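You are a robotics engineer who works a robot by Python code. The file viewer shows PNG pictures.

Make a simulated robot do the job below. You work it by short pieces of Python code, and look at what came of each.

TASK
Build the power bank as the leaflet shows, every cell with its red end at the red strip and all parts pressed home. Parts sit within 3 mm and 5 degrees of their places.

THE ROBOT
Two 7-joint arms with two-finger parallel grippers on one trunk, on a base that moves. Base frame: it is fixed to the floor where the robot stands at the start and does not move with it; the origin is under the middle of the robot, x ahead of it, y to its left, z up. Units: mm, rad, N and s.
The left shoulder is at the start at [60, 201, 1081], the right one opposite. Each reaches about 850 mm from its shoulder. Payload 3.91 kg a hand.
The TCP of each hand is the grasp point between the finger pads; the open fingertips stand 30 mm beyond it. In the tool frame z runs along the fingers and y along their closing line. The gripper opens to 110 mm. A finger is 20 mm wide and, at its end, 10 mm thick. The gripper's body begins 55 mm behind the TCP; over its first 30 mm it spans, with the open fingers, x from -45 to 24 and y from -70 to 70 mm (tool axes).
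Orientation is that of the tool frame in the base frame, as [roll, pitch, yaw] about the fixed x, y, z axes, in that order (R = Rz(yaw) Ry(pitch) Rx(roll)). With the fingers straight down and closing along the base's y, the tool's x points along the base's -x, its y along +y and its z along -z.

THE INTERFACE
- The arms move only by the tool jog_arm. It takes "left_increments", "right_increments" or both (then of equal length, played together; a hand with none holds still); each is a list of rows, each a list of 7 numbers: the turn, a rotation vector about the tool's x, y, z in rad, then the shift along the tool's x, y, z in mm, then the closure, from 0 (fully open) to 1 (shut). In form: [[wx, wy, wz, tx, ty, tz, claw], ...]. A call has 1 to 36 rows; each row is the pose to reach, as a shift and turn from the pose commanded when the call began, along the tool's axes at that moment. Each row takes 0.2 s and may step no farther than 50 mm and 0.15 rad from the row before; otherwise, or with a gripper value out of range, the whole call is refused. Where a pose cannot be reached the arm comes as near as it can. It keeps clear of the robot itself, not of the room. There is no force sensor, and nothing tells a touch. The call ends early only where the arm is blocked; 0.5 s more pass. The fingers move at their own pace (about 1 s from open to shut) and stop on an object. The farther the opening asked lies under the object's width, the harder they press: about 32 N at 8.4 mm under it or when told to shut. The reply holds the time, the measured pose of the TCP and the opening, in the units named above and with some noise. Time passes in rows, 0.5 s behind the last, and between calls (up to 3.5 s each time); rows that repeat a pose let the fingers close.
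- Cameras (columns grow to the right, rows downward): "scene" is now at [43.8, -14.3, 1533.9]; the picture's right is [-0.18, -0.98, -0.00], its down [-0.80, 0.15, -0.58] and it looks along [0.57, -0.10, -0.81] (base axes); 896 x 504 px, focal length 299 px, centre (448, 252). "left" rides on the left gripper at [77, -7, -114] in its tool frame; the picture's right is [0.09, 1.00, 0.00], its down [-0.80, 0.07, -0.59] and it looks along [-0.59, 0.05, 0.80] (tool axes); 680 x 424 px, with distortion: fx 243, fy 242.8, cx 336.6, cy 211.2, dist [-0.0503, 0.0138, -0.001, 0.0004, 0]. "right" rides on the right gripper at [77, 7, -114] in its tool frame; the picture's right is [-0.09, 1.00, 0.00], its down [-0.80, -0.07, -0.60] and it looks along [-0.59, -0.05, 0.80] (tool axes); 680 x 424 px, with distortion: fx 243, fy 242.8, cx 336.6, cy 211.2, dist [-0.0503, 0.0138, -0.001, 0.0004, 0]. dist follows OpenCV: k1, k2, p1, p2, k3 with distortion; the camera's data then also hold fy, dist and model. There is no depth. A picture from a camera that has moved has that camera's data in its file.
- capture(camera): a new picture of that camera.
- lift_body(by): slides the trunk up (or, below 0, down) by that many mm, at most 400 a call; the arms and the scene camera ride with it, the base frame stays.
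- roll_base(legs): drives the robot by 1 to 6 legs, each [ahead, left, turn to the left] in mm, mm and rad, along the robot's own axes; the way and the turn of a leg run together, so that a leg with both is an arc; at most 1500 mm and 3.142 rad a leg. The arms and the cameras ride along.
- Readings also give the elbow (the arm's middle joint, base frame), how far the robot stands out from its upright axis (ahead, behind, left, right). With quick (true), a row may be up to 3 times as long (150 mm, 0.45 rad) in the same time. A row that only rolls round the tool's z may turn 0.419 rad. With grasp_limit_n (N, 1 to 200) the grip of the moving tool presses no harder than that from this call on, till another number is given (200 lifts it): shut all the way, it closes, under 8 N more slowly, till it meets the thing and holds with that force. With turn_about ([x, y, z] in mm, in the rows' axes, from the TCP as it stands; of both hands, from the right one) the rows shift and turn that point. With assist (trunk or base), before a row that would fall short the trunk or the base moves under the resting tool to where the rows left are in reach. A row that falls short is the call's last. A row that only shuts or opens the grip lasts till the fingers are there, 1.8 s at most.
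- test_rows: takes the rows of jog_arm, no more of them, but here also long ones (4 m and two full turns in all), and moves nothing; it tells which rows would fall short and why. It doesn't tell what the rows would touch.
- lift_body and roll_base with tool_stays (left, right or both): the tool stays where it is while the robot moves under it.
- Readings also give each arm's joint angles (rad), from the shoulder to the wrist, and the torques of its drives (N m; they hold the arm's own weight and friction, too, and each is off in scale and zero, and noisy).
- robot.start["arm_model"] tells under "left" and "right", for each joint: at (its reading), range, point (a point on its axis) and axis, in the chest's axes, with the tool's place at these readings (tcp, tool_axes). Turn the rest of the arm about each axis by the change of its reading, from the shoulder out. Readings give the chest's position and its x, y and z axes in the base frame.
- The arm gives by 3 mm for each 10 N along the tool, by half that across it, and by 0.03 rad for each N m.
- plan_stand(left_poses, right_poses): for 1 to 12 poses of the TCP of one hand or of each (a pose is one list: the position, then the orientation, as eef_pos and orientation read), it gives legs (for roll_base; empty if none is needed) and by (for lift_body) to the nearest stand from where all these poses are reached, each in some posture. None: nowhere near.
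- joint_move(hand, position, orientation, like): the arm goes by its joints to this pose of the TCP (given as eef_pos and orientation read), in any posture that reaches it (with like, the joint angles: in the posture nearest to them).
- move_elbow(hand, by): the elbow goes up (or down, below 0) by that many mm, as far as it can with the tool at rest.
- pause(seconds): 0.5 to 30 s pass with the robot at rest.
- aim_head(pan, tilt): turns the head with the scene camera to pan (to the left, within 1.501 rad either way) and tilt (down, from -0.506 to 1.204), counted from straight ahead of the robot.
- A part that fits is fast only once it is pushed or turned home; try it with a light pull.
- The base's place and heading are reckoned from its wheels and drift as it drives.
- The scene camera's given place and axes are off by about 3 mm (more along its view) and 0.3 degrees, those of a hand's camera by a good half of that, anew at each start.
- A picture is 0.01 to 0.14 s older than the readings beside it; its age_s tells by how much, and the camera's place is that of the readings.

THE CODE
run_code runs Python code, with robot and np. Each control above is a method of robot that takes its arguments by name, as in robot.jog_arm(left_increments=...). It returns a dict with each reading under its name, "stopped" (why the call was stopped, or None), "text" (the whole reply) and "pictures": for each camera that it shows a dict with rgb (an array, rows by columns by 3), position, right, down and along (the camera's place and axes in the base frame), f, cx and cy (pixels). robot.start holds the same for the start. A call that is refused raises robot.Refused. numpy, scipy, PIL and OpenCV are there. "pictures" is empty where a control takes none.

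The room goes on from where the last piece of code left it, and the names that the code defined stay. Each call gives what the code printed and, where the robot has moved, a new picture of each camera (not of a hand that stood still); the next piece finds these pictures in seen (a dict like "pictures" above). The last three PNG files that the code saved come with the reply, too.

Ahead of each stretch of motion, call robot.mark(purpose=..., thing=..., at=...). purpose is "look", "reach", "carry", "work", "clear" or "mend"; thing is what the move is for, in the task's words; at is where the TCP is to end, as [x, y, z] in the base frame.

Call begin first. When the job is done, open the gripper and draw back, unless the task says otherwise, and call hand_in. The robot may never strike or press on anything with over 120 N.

Request:
begin()

```text
The code runs in /workdir/runs/start0.
clock: 0.0
left_eef_pos: [444.9, -20.5, 1118.4]
left_orientation: [-3.14, 0.001, 3.141]
left_opening: 109.9
left_joint angles: [-0.716, 0.62, -0.103, 1.361, -0.227, 1.377, 0.693]
left_joint torques: [-3.51, -10.12, 1.04, -5.3, 0.04, 0.01, -0.07]
left_elbow: [206.9, 174.5, 1383.8]
right_eef_pos: [314.2, -316.0, 1069.0]
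right_orientation: [3.141, -0.004, 3.141]
right_opening: 109.9
right_joint angles: [-0.211, -0.11, -0.342, 2.049, -0.417, 1.18, 0.026]
right_joint torques: [-1.88, -3.03, 2.0, -5.89, 0.08, 0.1, 0.07]
right_elbow: [25.3, -324.3, 1392.9]
trunk travel left (down, up): [-525.0, 65.0]
robot x, y, heading: [-3.5, -0.6, -0.0]
stands out: [498.0, 287.0, 298.0, 390.0]
chest position: [1.4, -1.5, 1081.4]
chest axes: [[1.0, 0.0, -0.0013], [0.0, 1.0, 0.0008], [0.0013, -0.0008, 1.0]]
head pan, tilt: [-0.18, 0.946]
at 0 s; pictures: scene, right, left
```

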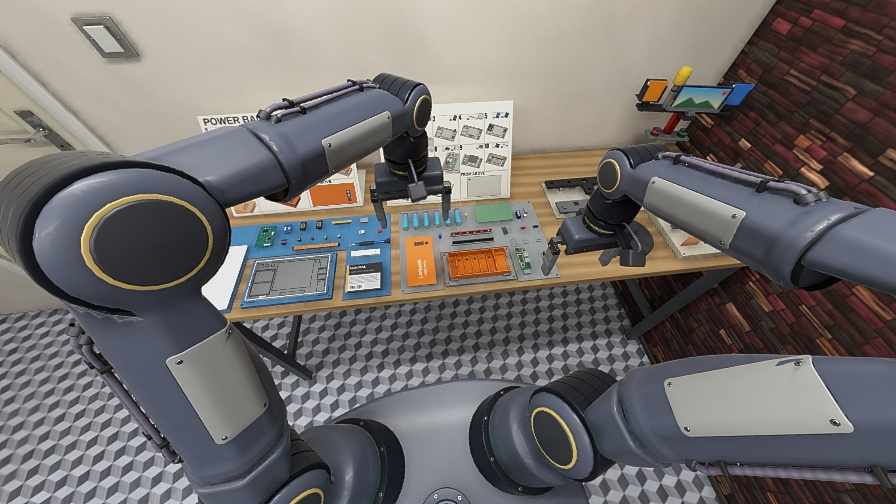

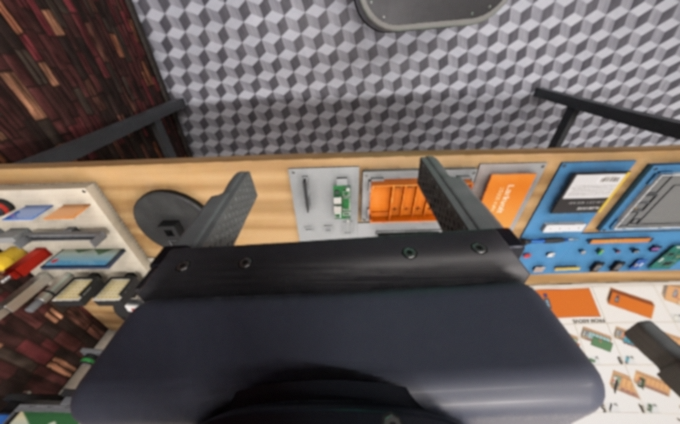

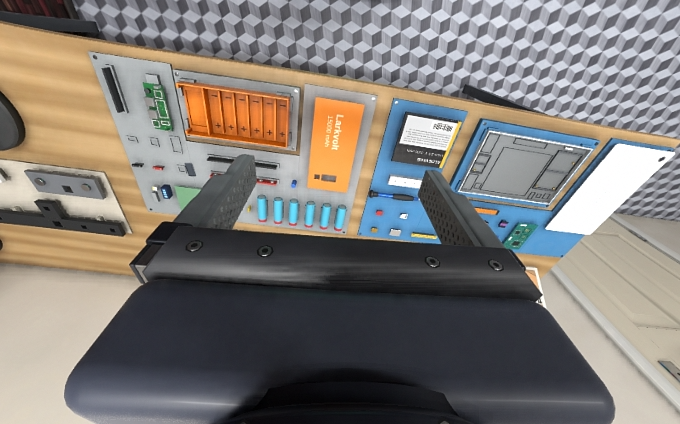

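```python
from PIL import Image
import cv2, json
st=robot.start
print(st.keys())
print(st['text'])
print(st['arm_model'])
for k,p in st['pictures'].items():
    print(k,{a:b for a,b in p.items() if a!='rgb'})
def crop(p,box,s,name):
    im=Image.fromarray(p['rgb'] if isinstance(p,dict) else p).crop(box)
    im=im.resize((int(im.width*s),int(im.height*s)),Image.LANCZOS); im.save(name)
crop(st['pictures']['scene'],(380,90,580,300),5,'a.png')
crop(st['pictures']['scene'],(180,100,400,320),5,'b.png')
crop(st['pictures']['left'],(80,40,400,250),4,'c.png')
```

```text
dict_keys(['stopped', 'text', 'clock', 'left_eef_pos', 'left_orientation', 'left_opening', 'left_joint angles', 'left_joint torques', 'left_elbow', 'right_eef_pos', 'right_orientation', 'right_opening', 'right_joint angles', 'right_joint torques', 'right_elbow', 'trunk travel left (down, up)', 'robot x, y, heading', 'stands out', 'chest position', 'chest axes', 'head pan, tilt', 'pictures', 'arm_model'])
clock: 0.0
left_eef_pos: [444.9, -20.5, 1118.4]
left_orientation: [-3.14, 0.001, 3.141]
left_opening: 109.9
left_joint angles: [-0.716, 0.62, -0.103, 1.361, -0.227, 1.377, 0.693]
left_joint torques: [-3.51, -10.12, 1.04, -5.3, 0.04, 0.01, -0.07]
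left_elbow: [206.9, 174.5, 1383.8]
right_eef_pos: [314.2, -316.0, 1069.0]
right_orientation: [3.141, -0.004, 3.141]
right_opening: 109.9
right_joint angles: [-0.211, -0.11, -0.342, 2.049, -0.417, 1.18, 0.026]
right_joint torques: [-1.88, -3.03, 2.0, -5.89, 0.08, 0.1, 0.07]
right_elbow: [25.3, -324.3, 1392.9]
trunk travel left (down, up): [-525.0, 65.0]
robot x, y, heading: [-3.5, -0.6, -0.0]
stands out: [498.0, 287.0, 298.0, 390.0]
chest position: [1.4, -1.5, 1081.4]
chest axes: [[1.0, 0.0, -0.0013], [0.0, 1.0, 0.0008], [0.0013, -0.0008, 1.0]]
head pan, tilt: [-0.18, 0.946]
{'left': {'at': [-0.71541, 0.61907, -0.10297, 1.36083, -0.22654, 1.37759, 0.69272], 'range': [[-2.25147, 2.25147], [-1.46608, 2.05949], [-2.56563, 2.56563], [0.03491, 2.6529], [-2.86234, 2.86234], [-2.00713, 2.00713], [-3.00197, 3.00197]], 'point': [[58.8, 147.0, -151.0], [58.6, 202.3, 0.1], [102.9, 194.4, 91.0], [206.2, 176.1, 303.1], [281.6, 113.5, 284.1], [442.0, -19.5, 243.8], [442.1, -19.6, 173.8]], 'axis': [[-0.0012, 0.3437, 0.9391], [0.6563, 0.7088, -0.2585], [-0.4368, 0.0775, -0.8962], [0.5895, 0.7772, -0.2201], [-0.7556, 0.6269, 0.19], [0.6386, 0.7695, 0.0004], [-0.0018, 0.001, 1.0]], 'slides': [False, False, False, False, False, False, False], 'tcp': [442.3, -19.7, 38.8], 'tool_axes': [[-1.0, -0.0001, -0.0018], [-0.0001, 1.0, -0.001], [0.0018, -0.001, -1.0]]}, 'right': {'at': [-0.21031, -0.10943, -0.34208, 2.04919, -0.41644, 1.17967, 0.02688], 'range': [[-2.25147, 2.25147], [-1.46608, 2.05949], [-2.56563, 2.56563], [0.03491, 2.6529], [-2.86234, 2.86234], [-2.00713, 2.00713], [-3.00197, 3.00197]], 'point': [[58.8, -145.4, -150.8], [58.6, -200.5, 0.5], [47.6, -237.2, 94.4], [22.1, -322.7, 313.5], [114.4, -320.2, 275.6], [310.6, -315.0, 195.0], [310.7, -315.0, 125.0]], 'axis': [[0.0012, 0.3421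, -0.9397], [-0.2092, 0.9189, 0.3343], [-0.108, -0.3615, 0.9261], [0.1289, 0.9186, 0.3736], [0.9248, 0.0247, -0.3797], [-0.0269, 0.9996, -0.0007], [0.0016, -0.0006, -1.0]], 'slides': [False, False, False, False, False, False, False], 'tcp': [310.9, -315.1, -10.0], 'tool_axes': [[-1.0, 0.0, -0.0016], [0.0, 1.0, -0.0007], [0.0016, -0.0006, -1.0]]}}
scene {'position': array([  43.8,  -14.3, 1533.9]), 'right': array([-1.783e-01, -9.840e-01, -6.000e-04]), 'down': array([-0.799 ,  0.1451, -0.5835]), 'along': array([ 0.5743, -0.1036, -0.8121]), 'f': 298.7, 'cx': 448.0, 'cy': 252.0, 'age_s': 0.047}
right {'position': array([ 237.8, -310.2, 1184.2]), 'right': array([ 0.0872,  0.9962, -0.    ]), 'down': array([ 0.8016, -0.0702,  0.5938]), 'along': array([ 0.5915, -0.0518, -0.8047]), 'f': 243.0, 'cx': 336.6, 'cy': 211.2, 'fy': 242.8, 'dist': array([-0.0503,  0.0138, -0.001 ,  0.0004,  0.    ]), 'model': 'radial', 'age_s': 0.015}
left {'position': array([ 369.2,  -29. , 1233.5]), 'right': array([-0.0879,  0.9961,  0.0012]), 'down': array([0.801 , 0.0699, 0.5947]), 'along': array([ 0.5923,  0.0533, -0.804 ]), 'f': 243.0, 'cx': 336.6, 'cy': 211.2, 'fy': 242.8, 'dist': array([-0.0503,  0.0138, -0.001 ,  0.0004,  0.    ]), 'model': 'radial', 'age_s': 0.023}
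at 0 s; pictures: a.png, b.png, c.png
```

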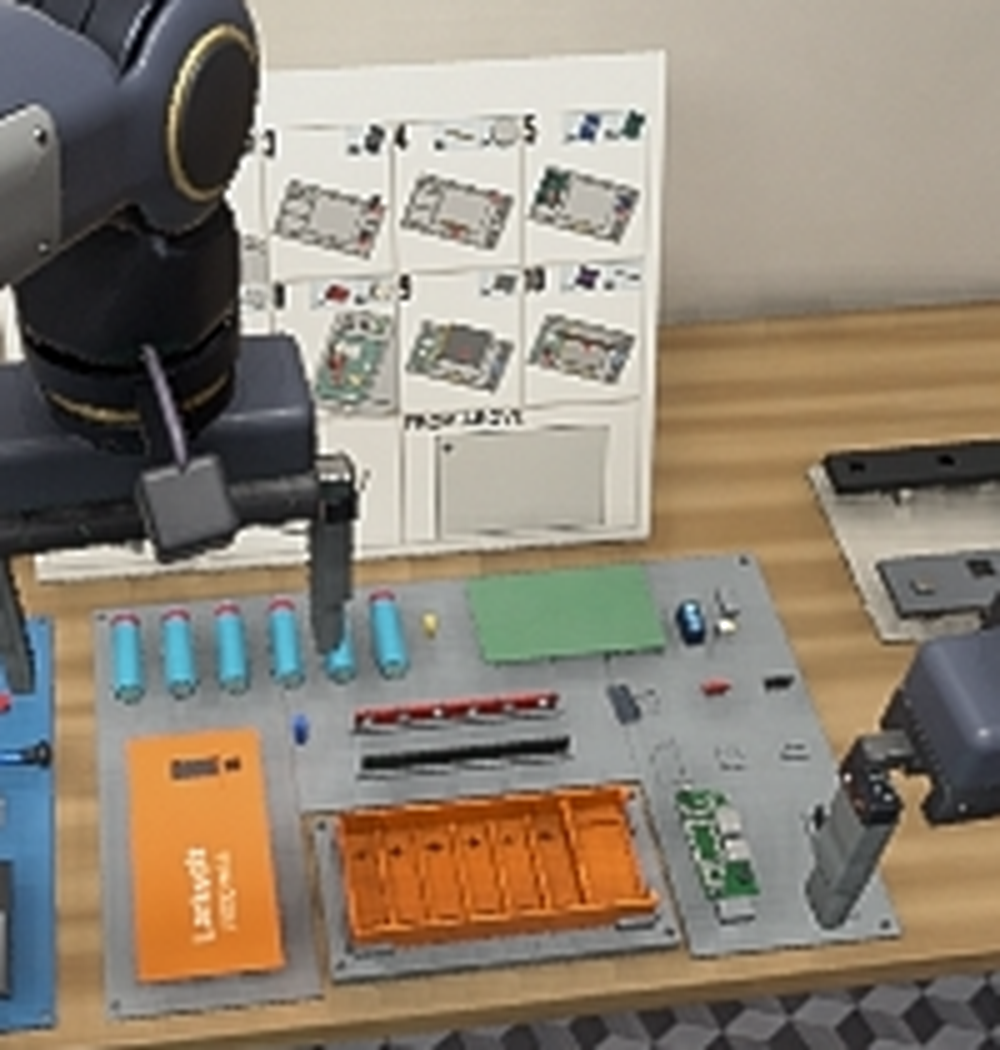

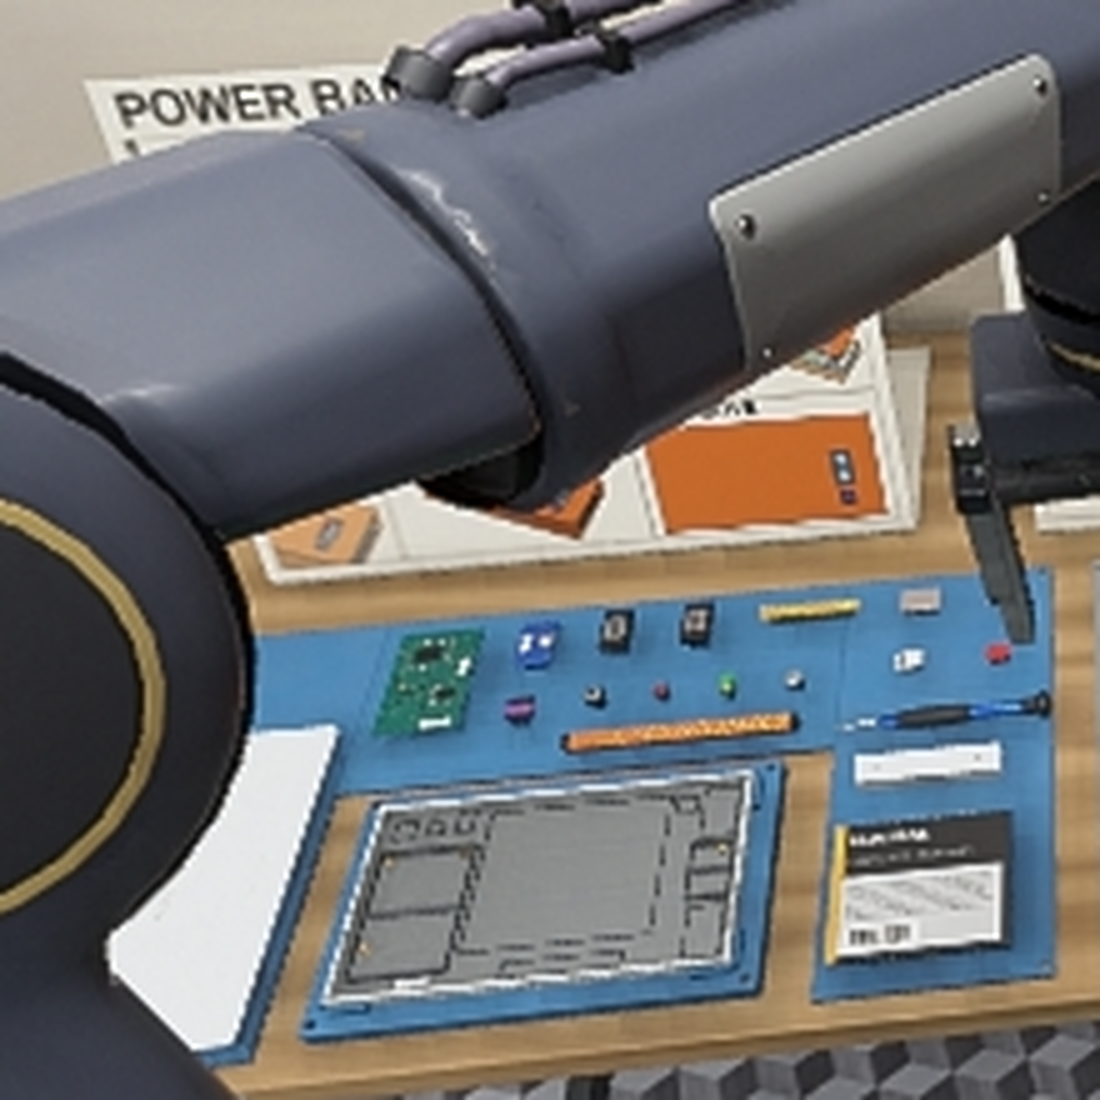

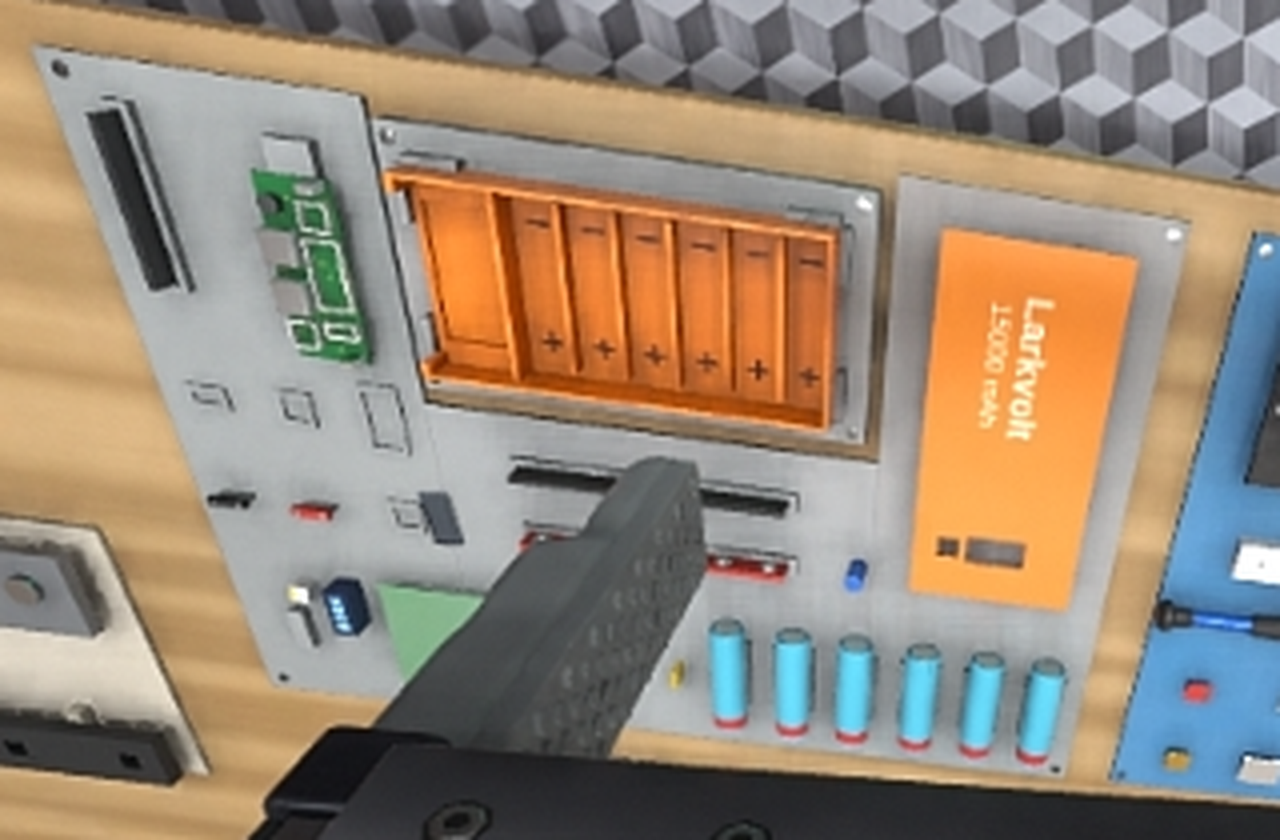

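```python
crop(st['pictures']['right'],(500,260,680,424),6,'a.png')
crop(st['pictures']['right'],(270,140,560,260),4,'b.png')
from scipy.spatial.transform import Rotation as Rot
def ray(p,u,v):
    if 'dist' in p:
        K=np.array([[p['f'],0,p['cx']],[0,p['fy'],p['cy']],[0,0,1]])
        x,y=cv2.undistortPointsIter(np.array([[[u,v]]],float),K,np.array(p['dist']),None,None,(3,50,1e-9))[0,0]
    else:
        x=(u-p['cx'])/p['f'];y=(v-p['cy'])/p['f']
    d=x*np.array(p['right'])+y*np.array(p['down'])+np.array(p['along'])
    return np.array(p['position'],float),d/np.linalg.norm(d)
def onz(p,u,v,z):
    o,d=ray(p,u,v); return o+d*(z-o[2])/d[2]
def tri(obs):
    A=np.zeros((3,3));b=np.zeros(3);rs=[]
    for p,u,v in obs:
        o,d=ray(p,u,v);M=np.eye(3)-np.outer(d,d);A+=M;b+=M@o;rs.append((o,M))
    X=np.linalg.solve(A,b)
    return X,[round(float(np.linalg.norm(M@(X-o))),2) for o,M in rs]
def proj(p,X):
    X=np.atleast_2d(np.array(X,float))-np.array(p['position'])
    c=np.stack([X@np.array(p['right']),X@np.array(p['down']),X@np.array(p['along'])],1)
    x=c[:,0]/c[:,2];y=c[:,1]/c[:,2]
    if 'dist' in p:
        k1,k2,p1,p2,k3=p['dist'];r2=x*x+y*y;f=1+k1*r2+k2*r2**2+k3*r2**3
        x,y=x*f+2*p1*x*y+p2*(r2+2*x*x),y*f+p1*(r2+2*y*y)+2*p2*x*y
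    return np.stack([x*p['f']+p['cx'],y*p.get('fy',p['f'])+p['cy']],1)
np.set_printoptions(precision=2,suppress=True,linewidth=160)
S=st['pictures']['scene'];L=st['pictures']['left'];Rr=st['pictures']['right']
# mat screws
for s,l in [((885,924),(60,68)),((116,1004),(1174,234)),((744,561),(284,678)),((101,617),(1056,768))]:
    print(tri([(S,380+s[0]/5-.5,90+s[1]/5-.5),(L,80+l[0]/4-.5,40+l[1]/4-.5)]))
```

```text
(array([ 423.15, -393.8 ,  810.51]), [1.08, 1.08])
(array([446.84,  37.16, 817.2 ]), [0.46, 0.46])
(array([ 711.8 , -411.23,  810.91]), [0.94, 0.94])
(array([738.14,  20.8 , 811.05]), [1.09, 1.09])
at 0 s; pictures: a.png, b.png
```

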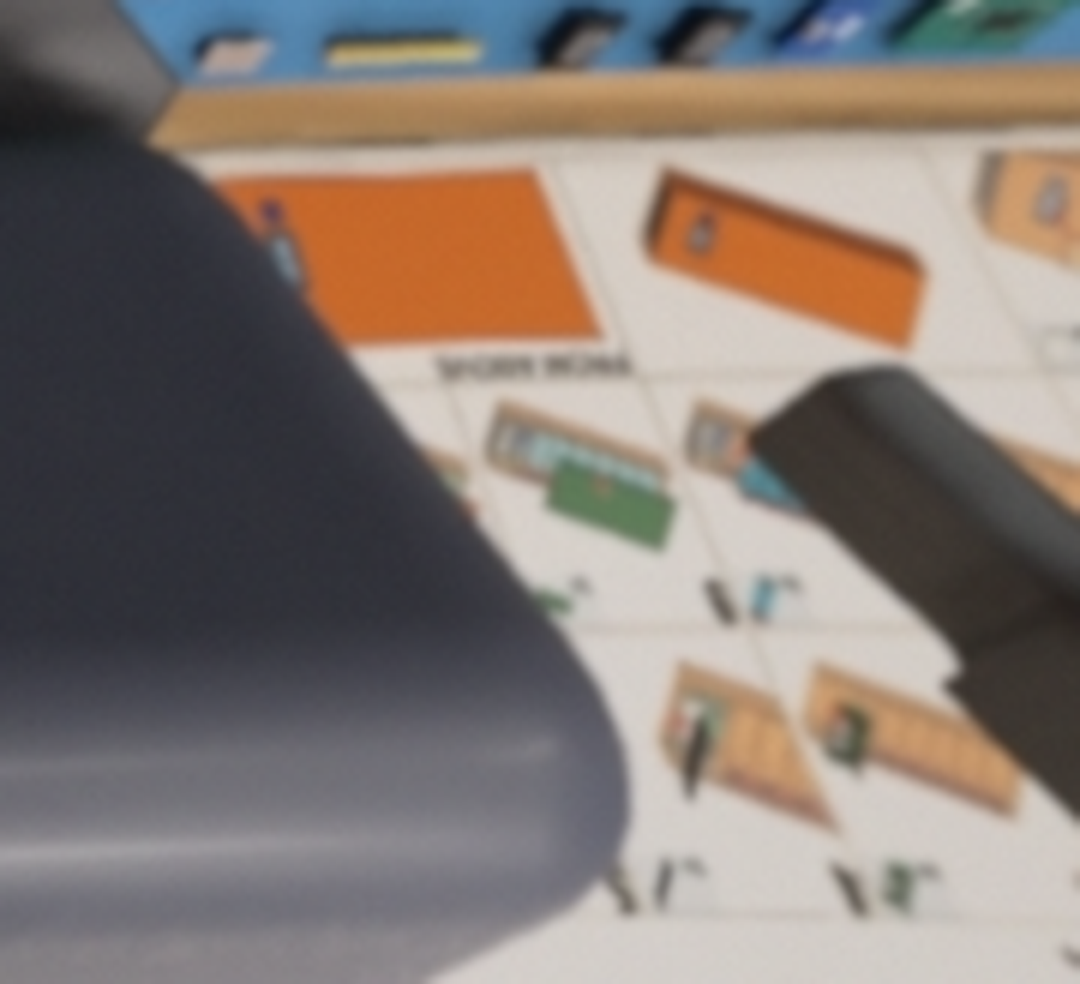

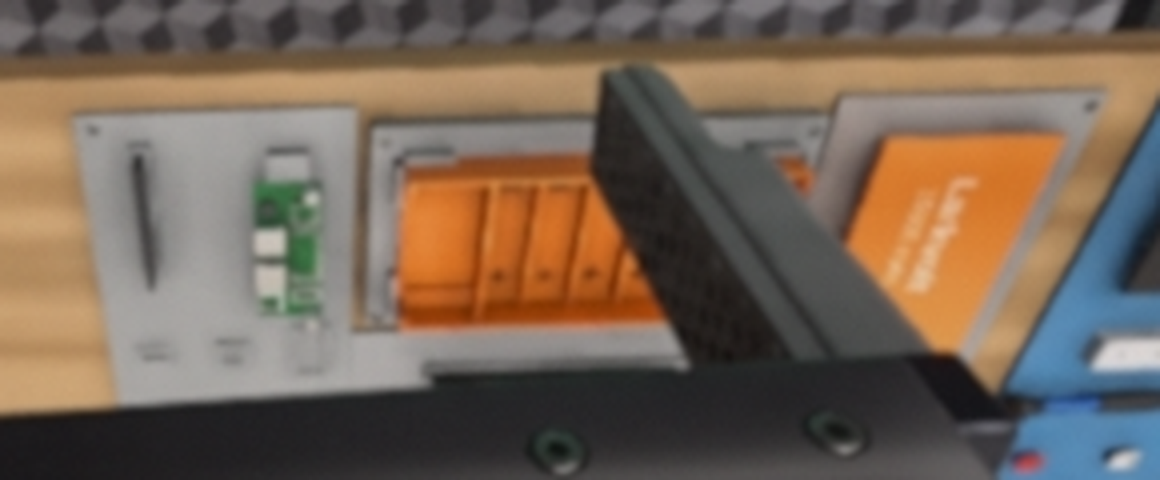

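```python
print(onz(S,234,216,808),onz(S,363.6,205,808))
print(onz(S,387.5,206,808),onz(S,510,198,808))
for uv in [(197,116),(513,100),(356,163)]:
    o,d=ray(S,*uv)
    for x in (820,860,900,940): print(uv,o+d*(x-o[0])/d[0])
print(onz(S,515,155,808), onz(S,365,166,808))
print(onz(S,400,303,808),onz(S,560,284,808))
```

```text
[825.51 557.42 808.  ] [800.23 138.52 808.  ]
[781.1   59.44 808.  ] [ 744.02 -357.43  808.  ]
(197, 116) [ 820.    454.59 1144.4 ]
(197, 116) [ 860.    478.76 1124.32]
(197, 116) [ 900.    502.92 1104.25]
(197, 116) [ 940.    527.08 1084.18]
(513, 100) [ 820.   -336.92 1109.33]
(513, 100) [ 860.   -353.54 1087.45]
(513, 100) [ 900.   -370.17 1065.58]
(513, 100) [ 940.   -386.79 1043.7 ]
(356, 163) [820.   125.53 962.85]
(356, 163) [860.   132.74 933.43]
(356, 163) [900.   139.94 904.  ]
(356, 163) [940.   147.15 874.57]
[ 969.05 -447.26  808.  ] [1006.38  130.05  808.  ]
[415.28  48.84 808.  ] [ 393.83 -393.51  808.  ]
at 0 s; pictures: none, as the robot has not moved
```

```python
rs=[robot.capture(camera='left') for i in range(6)]
print(rs[0]['text'])
print(rs[0].keys())
for r in rs: print(r.get('left_eef_pos'),r.get('left_orientation'),r['pictures']['left']['position'],r.get('clock'))
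def Rm(rpy): return Rot.from_euler('xyz',rpy).as_matrix()
def rpy(R): return Rot.from_matrix(R).as_euler('xyz')
R0=np.diag([-1.,1,-1])
def Rz(a): return Rot.from_euler('z',a).as_matrix()
def Ry(a): return Rot.from_euler('y',a).as_matrix()
def Rx(a): return Rot.from_euler('x',a).as_matrix()
D=np.pi/180
CAM=np.array([77,-7,-114.])
B=np.array([825,557,808.]);lr=np.array([-0.06,-0.998,0]);lu=np.array([.499,-.03,.866]);ln=np.array([-.864,.052,.5])
Rl=Rz(-3.5*D)@Ry(-42*D)@R0
print(Rl)
poses=[]
for h in (225,120):
    c=B+210*lr+h*lu+210*ln; t=c-Rl@CAM
    print(c,t,(t+30*Rl[:,2]-B)@ln)
    poses.append(list(t)+list(rpy(Rl)))
for t,y in [((690,-380,845),0),((700,10,845),0),((450,-370,845),0),((490,-180,850),90),((490,-180,850),0),((520,-20,850),0)]:
    poses.append(list(t)+list(rpy(Rz(y*D)@R0)))
print(robot.plan_stand(left_poses=[[float(a) for a in p] for p in poses])['text'])
print(onz(S,668,135,808),onz(S,625,243,808))
print(onz(Rr,430,30,250),onz(Rr,430,30,100))
```

```text
taken
dict_keys(['stopped', 'text', 'taken', 'pictures'])
None None [ 369.2  -29.  1233.5] None
None None [ 369.2  -29.  1233.5] None
None None [ 369.2  -29.  1233.5] None
None None [ 369.2  -29.  1233.5] None
None None [ 369.2  -29.  1233.5] None
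None None [ 369.2  -29.  1233.5] None
[[-0.74  0.06  0.67]
 [ 0.05  1.   -0.04]
 [-0.67  0.   -0.74]]
[ 743.23  351.59 1107.85] [ 876.92  350.43 1074.65] 49.20730870544229
[ 690.84  354.74 1016.92] [824.52 353.58 983.72] 49.17538870544218
legs: [[225.0, -150.0, 0.0]]
by: 0.0
[  983.44 -1114.58   808.  ] [ 493.76 -645.39  808.  ]
[246.06 -16.89 250.  ] [247.38  30.21 100.  ]
at 0 s; pictures: scene
```

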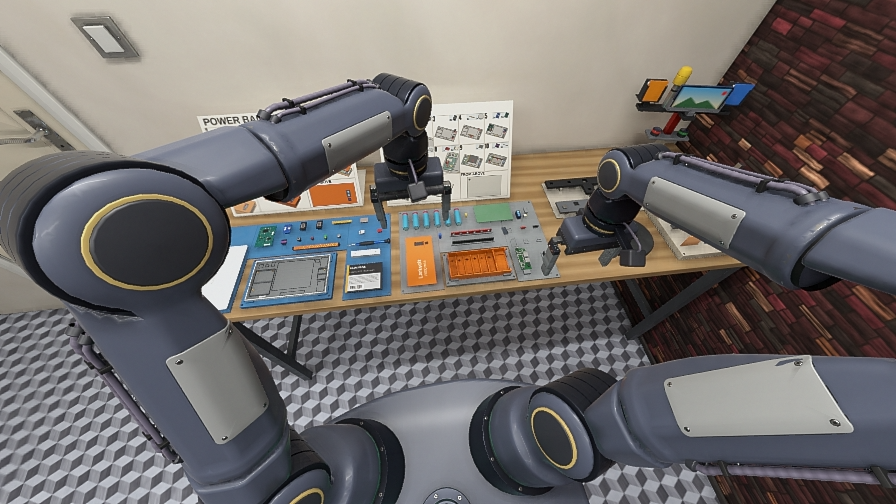

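```python
from scipy.optimize import least_squares
AM=st['arm_model']
def fk(q,hand='left',full=False):
    m=AM[hand];R=np.eye(3);t=np.zeros(3);pts=[]
    for i in range(7):
        a=np.array(m['axis'][i]);p=np.array(m['point'][i]);pts.append(R@p+t)
        Ri=Rot.from_rotvec(a/np.linalg.norm(a)*(q[i]-m['at'][i])).as_matrix()
        t=t+R@(p-Ri@p);R=R@Ri
    T=np.array(m['tool_axes']).T
    return (R@np.array(m['tcp'])+t,R@T,pts) if full else (R@np.array(m['tcp'])+t,R@T)
def ik(p,R,chest,q0,hand='left'):
    rg=np.array(AM[hand]['range'])
    def f(q):
        a,b=fk(q,hand)
        return np.r_[a+chest-p,300*Rot.from_matrix(b.T@R).as_rotvec(),0.5*(q-q0)]
    s=least_squares(f,np.clip(q0,rg[:,0]+.06,rg[:,1]-.06),bounds=(rg[:,0]+.05,rg[:,1]-.05))
    return s.x,np.linalg.norm(s.fun[:6])
q0=np.array(st['left_joint angles'])
for base in [(190,-200),(190,-250),(170,-230)]:
    print(base)
    for p in poses:
        q,e=ik(np.array(p[:3]),Rm(p[3:]),np.array([base[0]+5,base[1],1081]),q0)
        print(np.array(p[:3]),q,round(e,1))
```

```text
(190, -200)
[ 876.92  350.43 1074.65] [ 0.59  0.85  0.18  0.61  0.01  0.92 -0.72] 0.0
[824.52 353.58 983.72] [ 0.82  0.79  0.39  1.03 -0.07  0.61 -0.81] 0.0
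[ 690 -380  845] [-0.71  1.41 -0.09  0.93 -0.21  1.04  0.82] 0.0
[700  10 845] [-0.07  0.87 -0.16  1.62 -0.36  0.68  0.26] 0.0
[ 450 -370  845] [-1.14  1.14 -0.12  1.73 -0.11  0.59  1.17] 0.0
[ 490 -180  850] [-1.09  0.96 -0.55  2.19  0.53  0.36  1.74] 0.0
[ 490 -180  850] [-0.83  0.87 -0.26  2.19 -0.25  0.32  0.89] 0.0
[520 -20 850] [-0.36  0.67 -0.37  2.29 -0.49  0.27  0.55] 0.0
(190, -250)
[ 876.92  350.43 1074.65] [ 0.61  1.09  0.17  0.08  0.04  1.21 -0.78] 0.8
[824.52 353.58 983.72] [ 0.83  0.88  0.34  0.8   0.02  0.76 -0.92] 0.0
[ 690 -380  845] [-0.66  1.3  -0.1   1.13 -0.23  0.94  0.78] 0.0
[700  10 845] [ 0.03  0.84 -0.16  1.61 -0.36  0.69  0.14] 0.0
[ 450 -370  845] [-1.1   1.06 -0.15  1.9  -0.11  0.49  1.12] 0.0
[ 490 -180  850] [-0.96  0.89 -0.57  2.28  0.51  0.28  1.6 ] 0.0
[ 490 -180  850] [-0.74  0.81 -0.32  2.28 -0.31  0.26  0.8 ] 0.0
[520 -20 850] [-0.19  0.6  -0.36  2.29 -0.55  0.28  0.42] 0.0
(170, -230)
[ 876.92  350.43 1074.65] [ 0.56  1.11  0.17  0.08  0.01  1.19 -0.74] 3.4
[824.52 353.58 983.72] [ 0.78  0.9   0.32  0.78 -0.01  0.74 -0.86] 0.0
[ 690 -380  845] [-0.65  1.38 -0.09  0.96 -0.22  1.03  0.76] 0.0
[700  10 845] [-0.    0.89 -0.15  1.53 -0.35  0.73  0.17] 0.0
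[ 450 -370  845] [-1.07  1.1  -0.13  1.79 -0.13  0.55  1.11] 0.0
[ 490 -180  850] [-0.98  0.93 -0.58  2.19  0.48  0.35  1.66] 0.0
[ 490 -180  850] [-0.73  0.84 -0.28  2.19 -0.3   0.33  0.82] 0.0
[520 -20 850] [-0.22  0.64 -0.33  2.23 -0.51  0.32  0.45] 0.0
at 0 s; pictures: none, as the robot has not moved
```

```python
crop(Rr,(0,140,260,340),4,'a.png')
crop(S,(560,130,760,290),5,'b.png')
for z in (808,850,900,1000): print(z,proj(Rr,(494,-645,z)),proj(S,(494,-645,z)))
```

```text
808 [[179.48 213.86]] [[624.84 242.95]]
850 [[167.87 227.56]] [[631.7  234.28]]
900 [[151.66 246.75]] [[640.58 223.03]]
1000 [[107.85 298.74]] [[661.2  196.91]]
at 0 s; pictures: a.png, b.png
```

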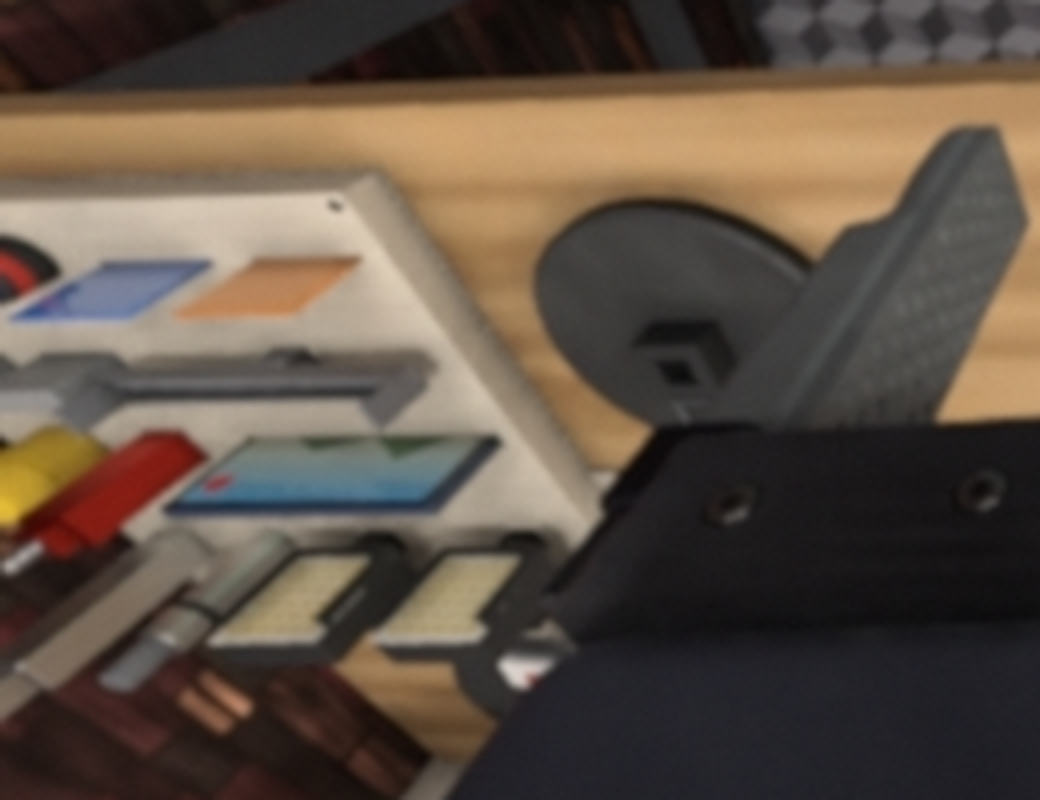

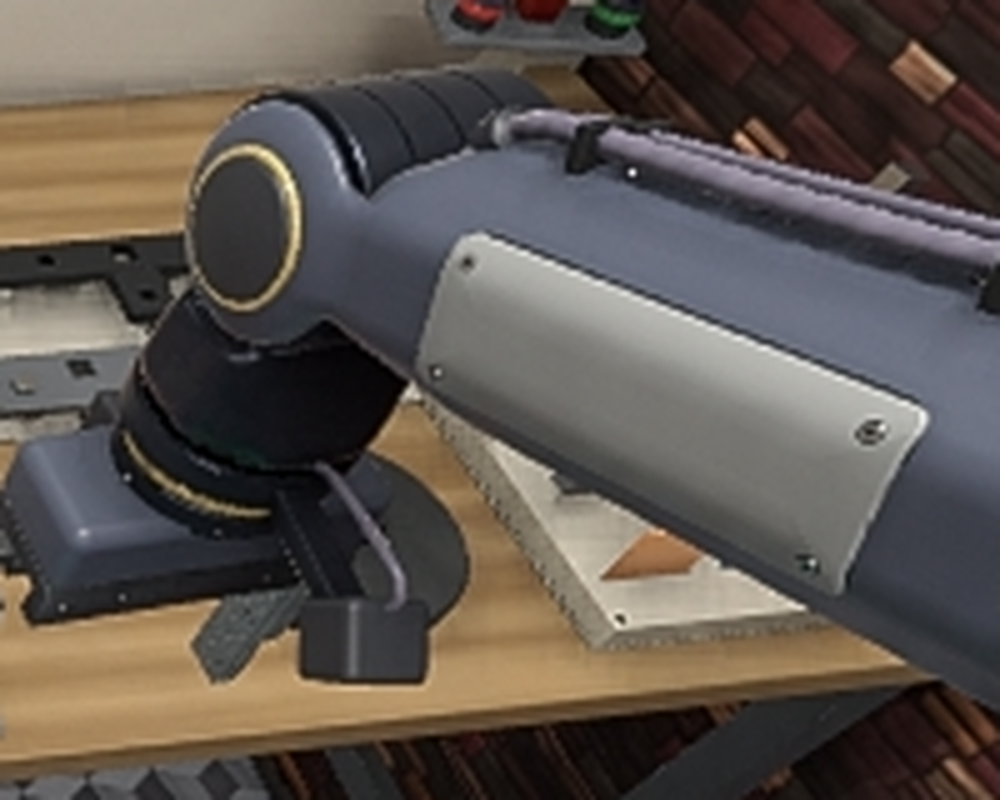

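```python
robot.mark(purpose='reach',thing='power bank parts and leaflet',at=[635,-220,1118])
r=robot.roll_base(legs=[[193,-200,0]])
print(r['text'])
```

```text
clock: 2.3
left_eef_pos: [644.8, -226.1, 1117.4]
left_orientation: [-3.141, -0.002, 3.138]
left_opening: 109.9
left_joint angles: [-0.716, 0.621, -0.103, 1.36, -0.227, 1.379, 0.693]
left_joint torques: [-3.49, -10.7, 1.2, -5.12, 0.0, 0.02, -0.04]
left_elbow: [410.6, -27.8, 1385.1]
right_eef_pos: [512.3, -521.6, 1068.5]
right_orientation: [3.14, -0.005, 3.14]
right_opening: 109.9
right_joint angles: [-0.209, -0.108, -0.342, 2.047, -0.415, 1.18, 0.024]
right_joint torques: [-1.94, -3.47, 1.99, -5.83, 0.07, 0.12, 0.1]
right_elbow: [220.1, -528.5, 1391.4]
trunk travel left (down, up): [-525.0, 65.0]
robot x, y, heading: [203.0, -200.8, -0.001]
stands out: [499.0, 287.0, 298.0, 390.0]
chest position: [202.2, -203.1, 1081.2]
chest axes: [[1.0, -0.004, -0.0016], [0.004, 1.0, 0.001], [0.0016, -0.001, 1.0]]
head pan, tilt: [-0.18, 0.946]
at 2 s; pictures: scene, right, left
```

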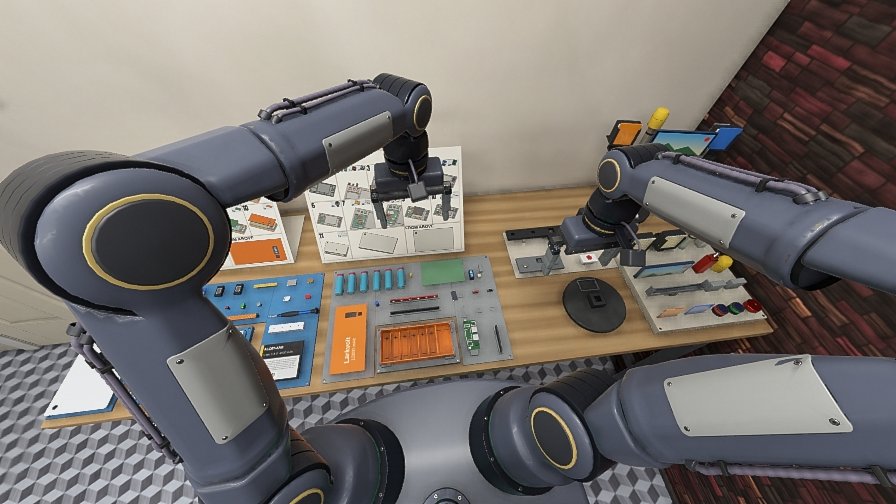

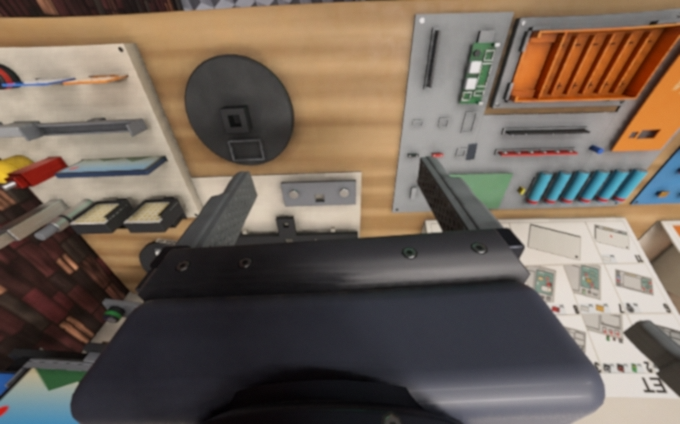

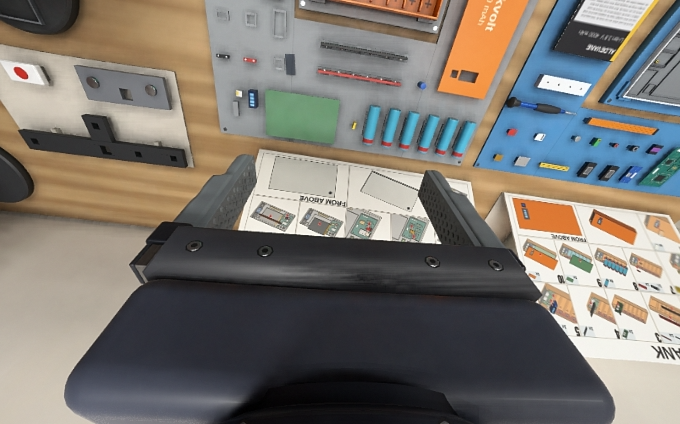

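```python
import pickle
P={}
def grab(name,cam='left',n=6):
    ps=[robot.capture(camera=cam)['pictures'][cam] for i in range(n)]
    p=dict(ps[0]); p['rgb']=np.clip(np.mean([q['rgb'].astype(float) for q in ps],0)+.5,0,255).astype(np.uint8)
    P[name]=p; return p
last=r
L1=grab('L1');S1=grab('S1','scene');R1=grab('R1','right')
def rect(p,O,ex,ey,w,h,s,name=None):
    # orthographic resample on a plane; O top-left, ex right, ey down
    a,b=np.meshgrid(np.arange(int(w*s))/s,np.arange(int(h*s))/s)
    X=np.array(O,float)+a.reshape(-1,1)*np.array(ex)+b.reshape(-1,1)*np.array(ey)
    uv=proj(p,X).astype(np.float32).reshape(a.shape+(2,))
    im=cv2.remap(p['rgb'],uv[...,0],uv[...,1],cv2.INTER_CUBIC)
    if name: Image.fromarray(im).save(name)
    return im
rect(L1,B+310*lu-10*lr,lr,-lu,440,320,3,'a.png')
crop(L1,(200,0,500,170),4.5,'b.png')
crop(S1,(315,245,525,390),6,'c.png')
```

```text
at 2 s; pictures: a.png, b.png, c.png
```

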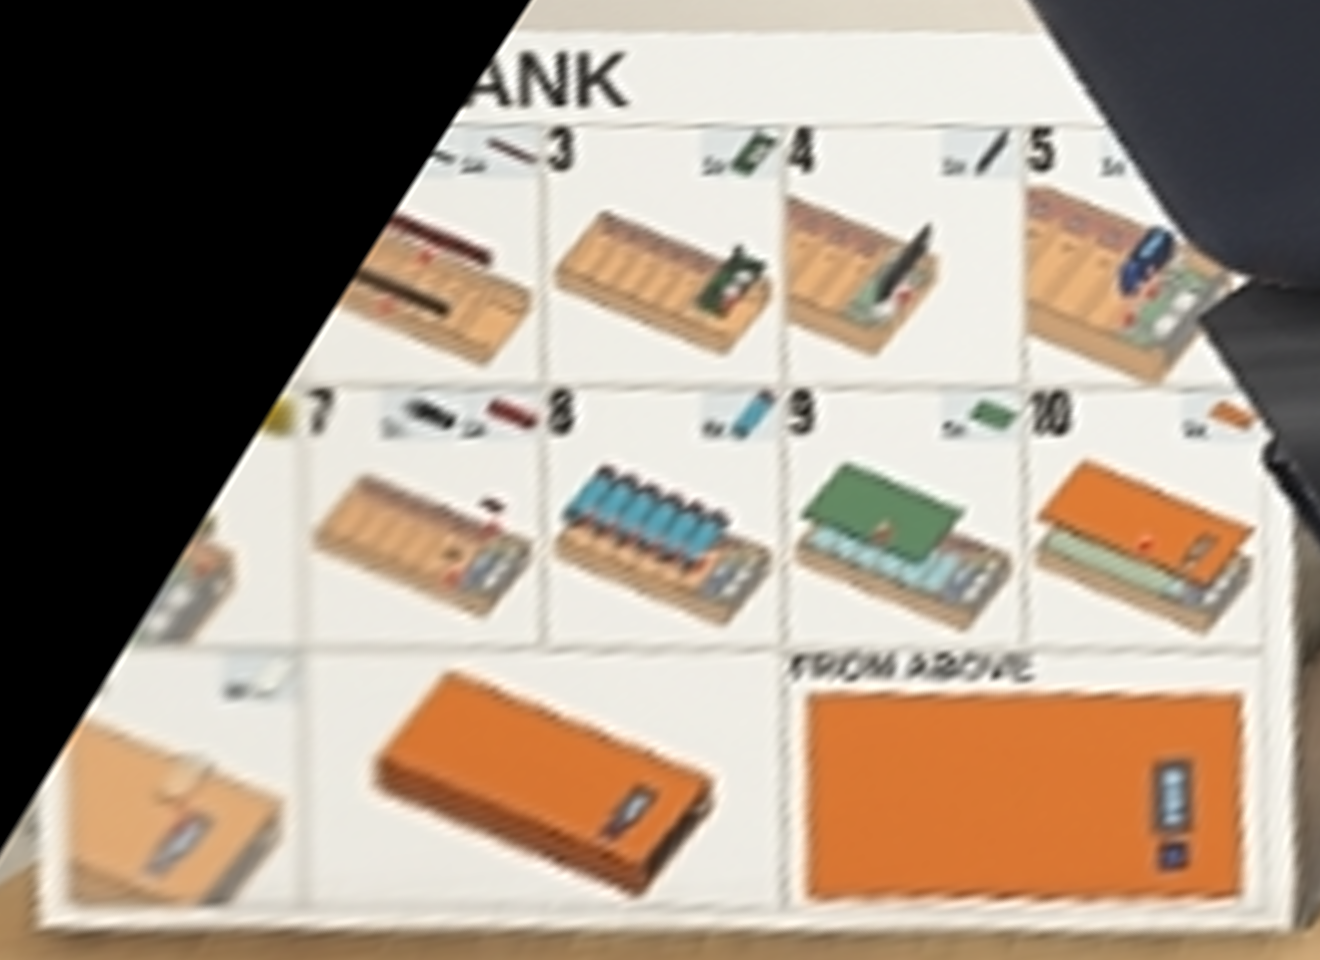

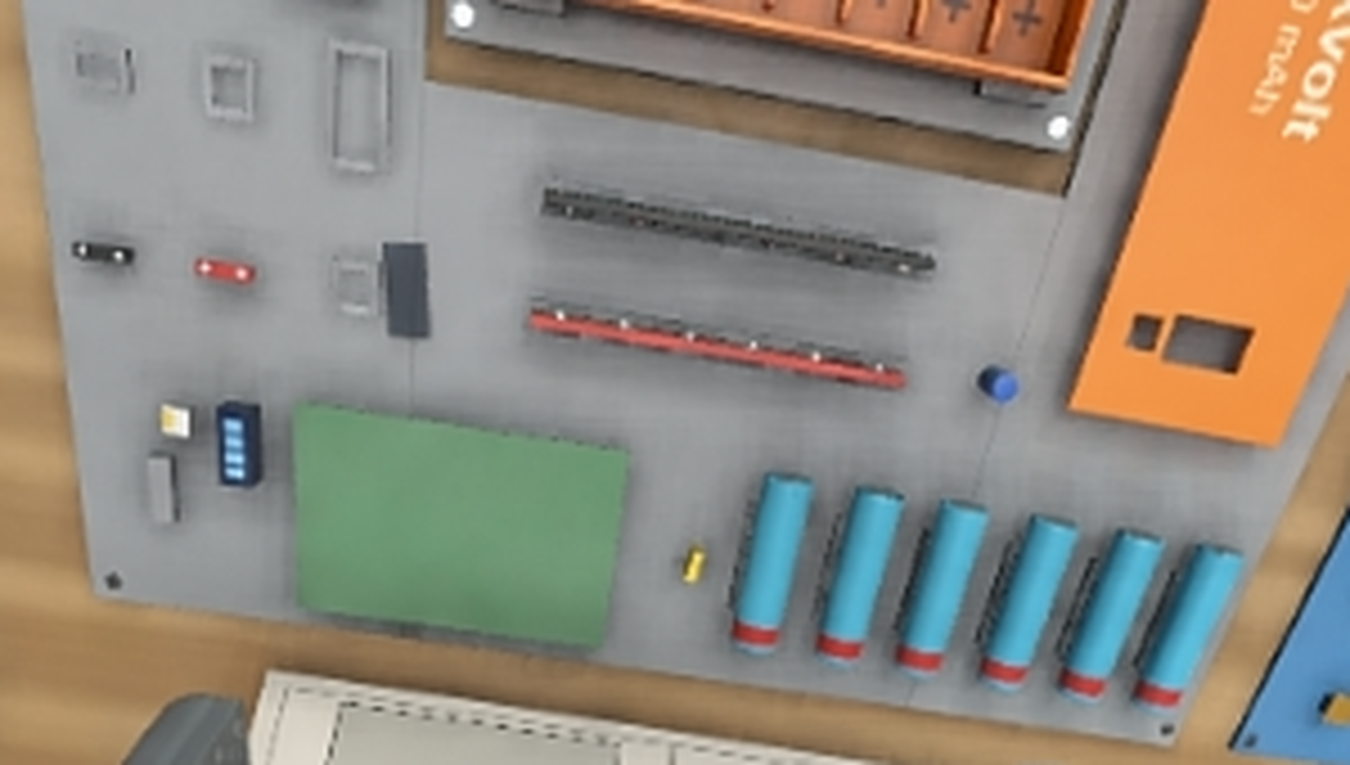

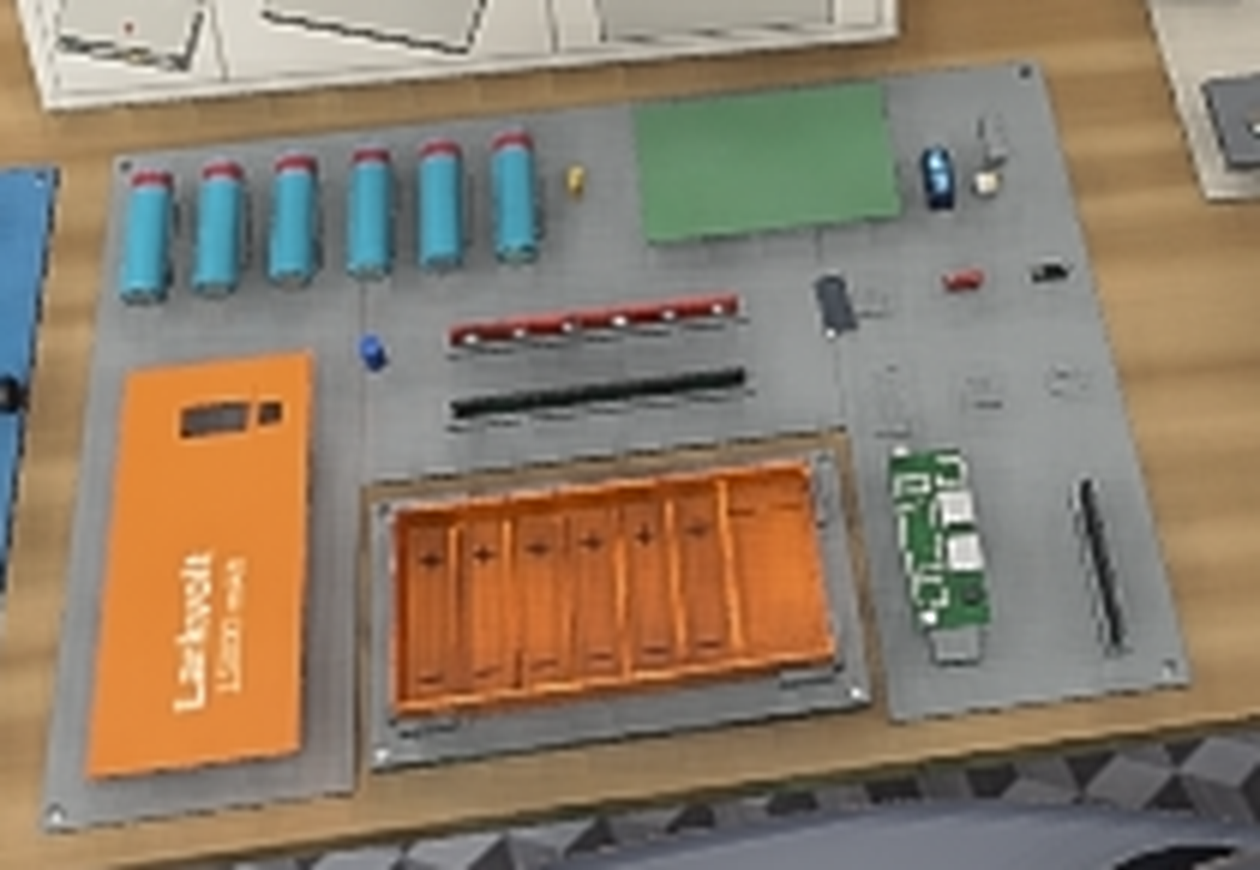

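```python
from scipy.spatial.transform import Slerp
cmd={'left':[np.array(last['left_eef_pos'],float),R0.copy(),110.],'right':[np.array(last['right_eef_pos'],float),R0.copy(),110.]}
cmd['left'][1]=Rz(-0.003)@R0
LOG=[]
def plan(wps,hand='left',acc=14.,hold=0):
    # wps: dicts p,R,o (opening mm),v (mm/row),b (blend radius)
    p,R,o=cmd[hand]; N=[(np.array(p),R,o)];V=[];Bl=[]
    for w in wps:
        p=np.array(w.get('p',p),float);R=w.get('R',R);o=w.get('o',o);N.append((p,R,o));V.append(w.get('v',44.));Bl.append(w.get('b',15.))
    KW=44/0.14
    Ls=[max(np.linalg.norm(N[i+1][0]-N[i][0]),KW*Rot.from_matrix(N[i][1].T@N[i+1][1]).magnitude(),0.5) for i in range(len(V))]
    cs=np.r_[0,np.cumsum(Ls)]
    def seg(i,s):
        f=(s-cs[i])/Ls[i];a,b=N[i],N[i+1]
        return a[0]+f*(b[0]-a[0]),a[1]@Rot.from_rotvec(f*Rot.from_matrix(a[1].T@b[1]).as_rotvec()).as_matrix(),a[2]+f*(b[2]-a[2])
    def mix(a,b,f): return a[0]+f*(b[0]-a[0]),a[1]@Rot.from_rotvec(f*Rot.from_matrix(a[1].T@b[1]).as_rotvec()).as_matrix(),a[2]+f*(b[2]-a[2])
    def at(s):
        for k in range(1,len(V)):
            b=min(Bl[k-1],Ls[k-1]/2,Ls[k]/2)
            if b>0 and abs(s-cs[k])<b:
                f=(s-cs[k]+b)/(2*b);A=seg(k-1,cs[k]-b);C=seg(k,cs[k]+b)
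                return mix(mix(A,N[k],f),mix(N[k],C,f),f)
        i=min(np.searchsorted(cs,s,side='right')-1,len(V)-1);return seg(i,s)
    ss=np.linspace(0,cs[-1],1500);ds=ss[1]
    v=np.array([V[min(np.searchsorted(cs,s,side='right')-1,len(V)-1)] for s in ss],float)
    for k in range(1,len(V)):
        d1=N[k][0]-N[k-1][0];d2=N[k+1][0]-N[k][0]
        c=d1@d2/(np.linalg.norm(d1)*np.linalg.norm(d2)+1e-9)
        if c<0.8:
            j=np.argmin(abs(ss-cs[k]));v[j]=min(v[j],max(4.,1.0*min(Bl[k-1],Ls[k-1]/2,Ls[k]/2)))
    v[0]=v[-1]=0.5
    for j in range(1,len(v)): v[j]=min(v[j],np.sqrt(v[j-1]**2+2*acc*ds))
    for j in range(len(v)-2,-1,-1): v[j]=min(v[j],np.sqrt(v[j+1]**2+2*acc*ds))
    t=np.r_[0,np.cumsum(ds/((v[1:]+v[:-1])/2))]
    n=max(1,int(np.ceil(t[-1])))
    out=[at(np.interp(t[-1]*(i+1)/n,t,ss)) for i in range(n-1)]+[N[-1]]
    return out+[N[-1]]*hold
def torows(ps,hand='left'):
    p0,Rc,_=cmd[hand]
    return [[float(a) for a in np.r_[Rot.from_matrix(Rc.T@R).as_rotvec(),Rc.T@(p-p0),np.clip(1-o/110.,0,1)]] for p,R,o in ps]
def report(r,hand='left'):
    p=np.array(r[hand+'_eef_pos']);R=Rm(r[hand+'_orientation'])
    e=Rot.from_matrix(R@cmd[hand][1].T).as_rotvec()
    LOG.append((hand,cmd[hand][0].copy(),cmd[hand][1].copy(),p,R,r))
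    print('t',r['clock'],'stop',r['stopped'],'tcp',p,'err',p-cmd[hand][0],'rot err(mrad)',e*1000,'open',r[hand+'_opening'])
    print('  q',r[hand+'_joint angles'],'tau',r[hand+'_joint torques'])
def go(wps,hand='left',acc=14.,hold=0,test=False,**kw):
    global last
    ps=plan(wps,hand,acc,hold)
    if test:
        print(len(ps),'rows:',robot.test_rows(**{hand+'_increments':torows(ps[:36],hand)})['text']);return
    while ps:
        ch,ps=ps[:36],ps[36:]
        r=robot.jog_arm(**{hand+'_increments':torows(ch,hand)},**kw);last=r
        cmd[hand]=[np.array(ch[-1][0]),ch[-1][1],ch[-1][2]]
        report(r,hand)
        if r['stopped']: print(r['text']);break
    return r
def grip(o,hand='left',**kw):
    global last
    r=robot.jog_arm(**{hand+'_increments':[[0,0,0,0,0,0,float(np.clip(1-o/110.,0,1))]]},**kw);last=r
    cmd[hand][2]=o;report(r,hand);return r
def mark(pu,th,at): robot.mark(purpose=pu,thing=th,at=[round(float(a),1) for a in at])
tl=B+210*lr+195*lu+192*ln-Rl@CAM
print(tl)
w=[dict(p=tl,R=Rl,o=30)]
go(w,test=True)
```

```text
[ 877.5   350.39 1039.67]
18 rows: every row is in reach
at 2 s; pictures: scene
```

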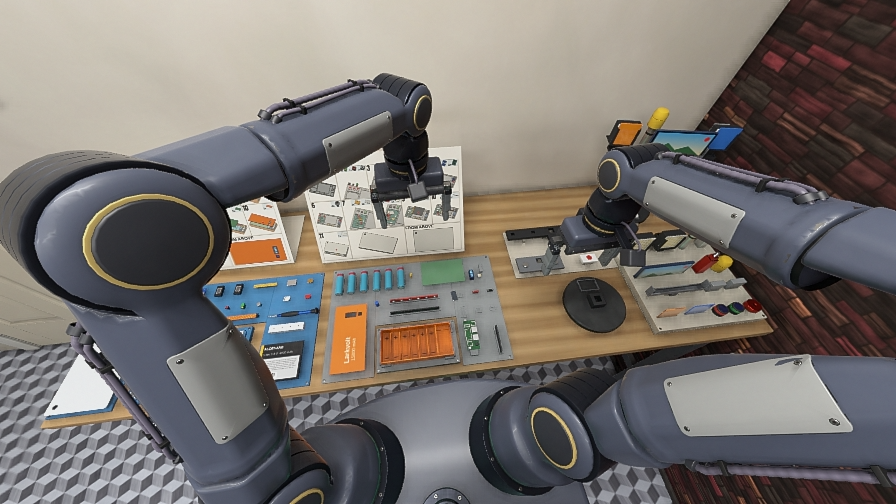

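```python
tl=B+210*lr+200*lu+195*ln-Rl@CAM
mark('look','leaflet',tl)
go([dict(p=tl,R=Rl,o=30)])
L2=grab('L2');S2=grab('S2','scene')
rect(L2,B+280*lu+0*lr,lr,-lu,215,190,6,'a.png')
rect(L2,B+280*lu+205*lr,lr,-lu,215,190,6,'b.png')
```

```text
t 7.1 stop None tcp [ 875.8  352.  1049.4] err [-1.6  1.6  3.9] rot err(mrad) [ 1.56  5.95 -0.44] open 30.0
  q [0.59, 0.834, 0.08, 0.698, 0.143, 0.853, -0.803] tau [-5.18, -17.74, 1.41, -5.41, 0.32, -0.6, -0.02]
at 7 s; pictures: scene, left, a.png, b.png
```

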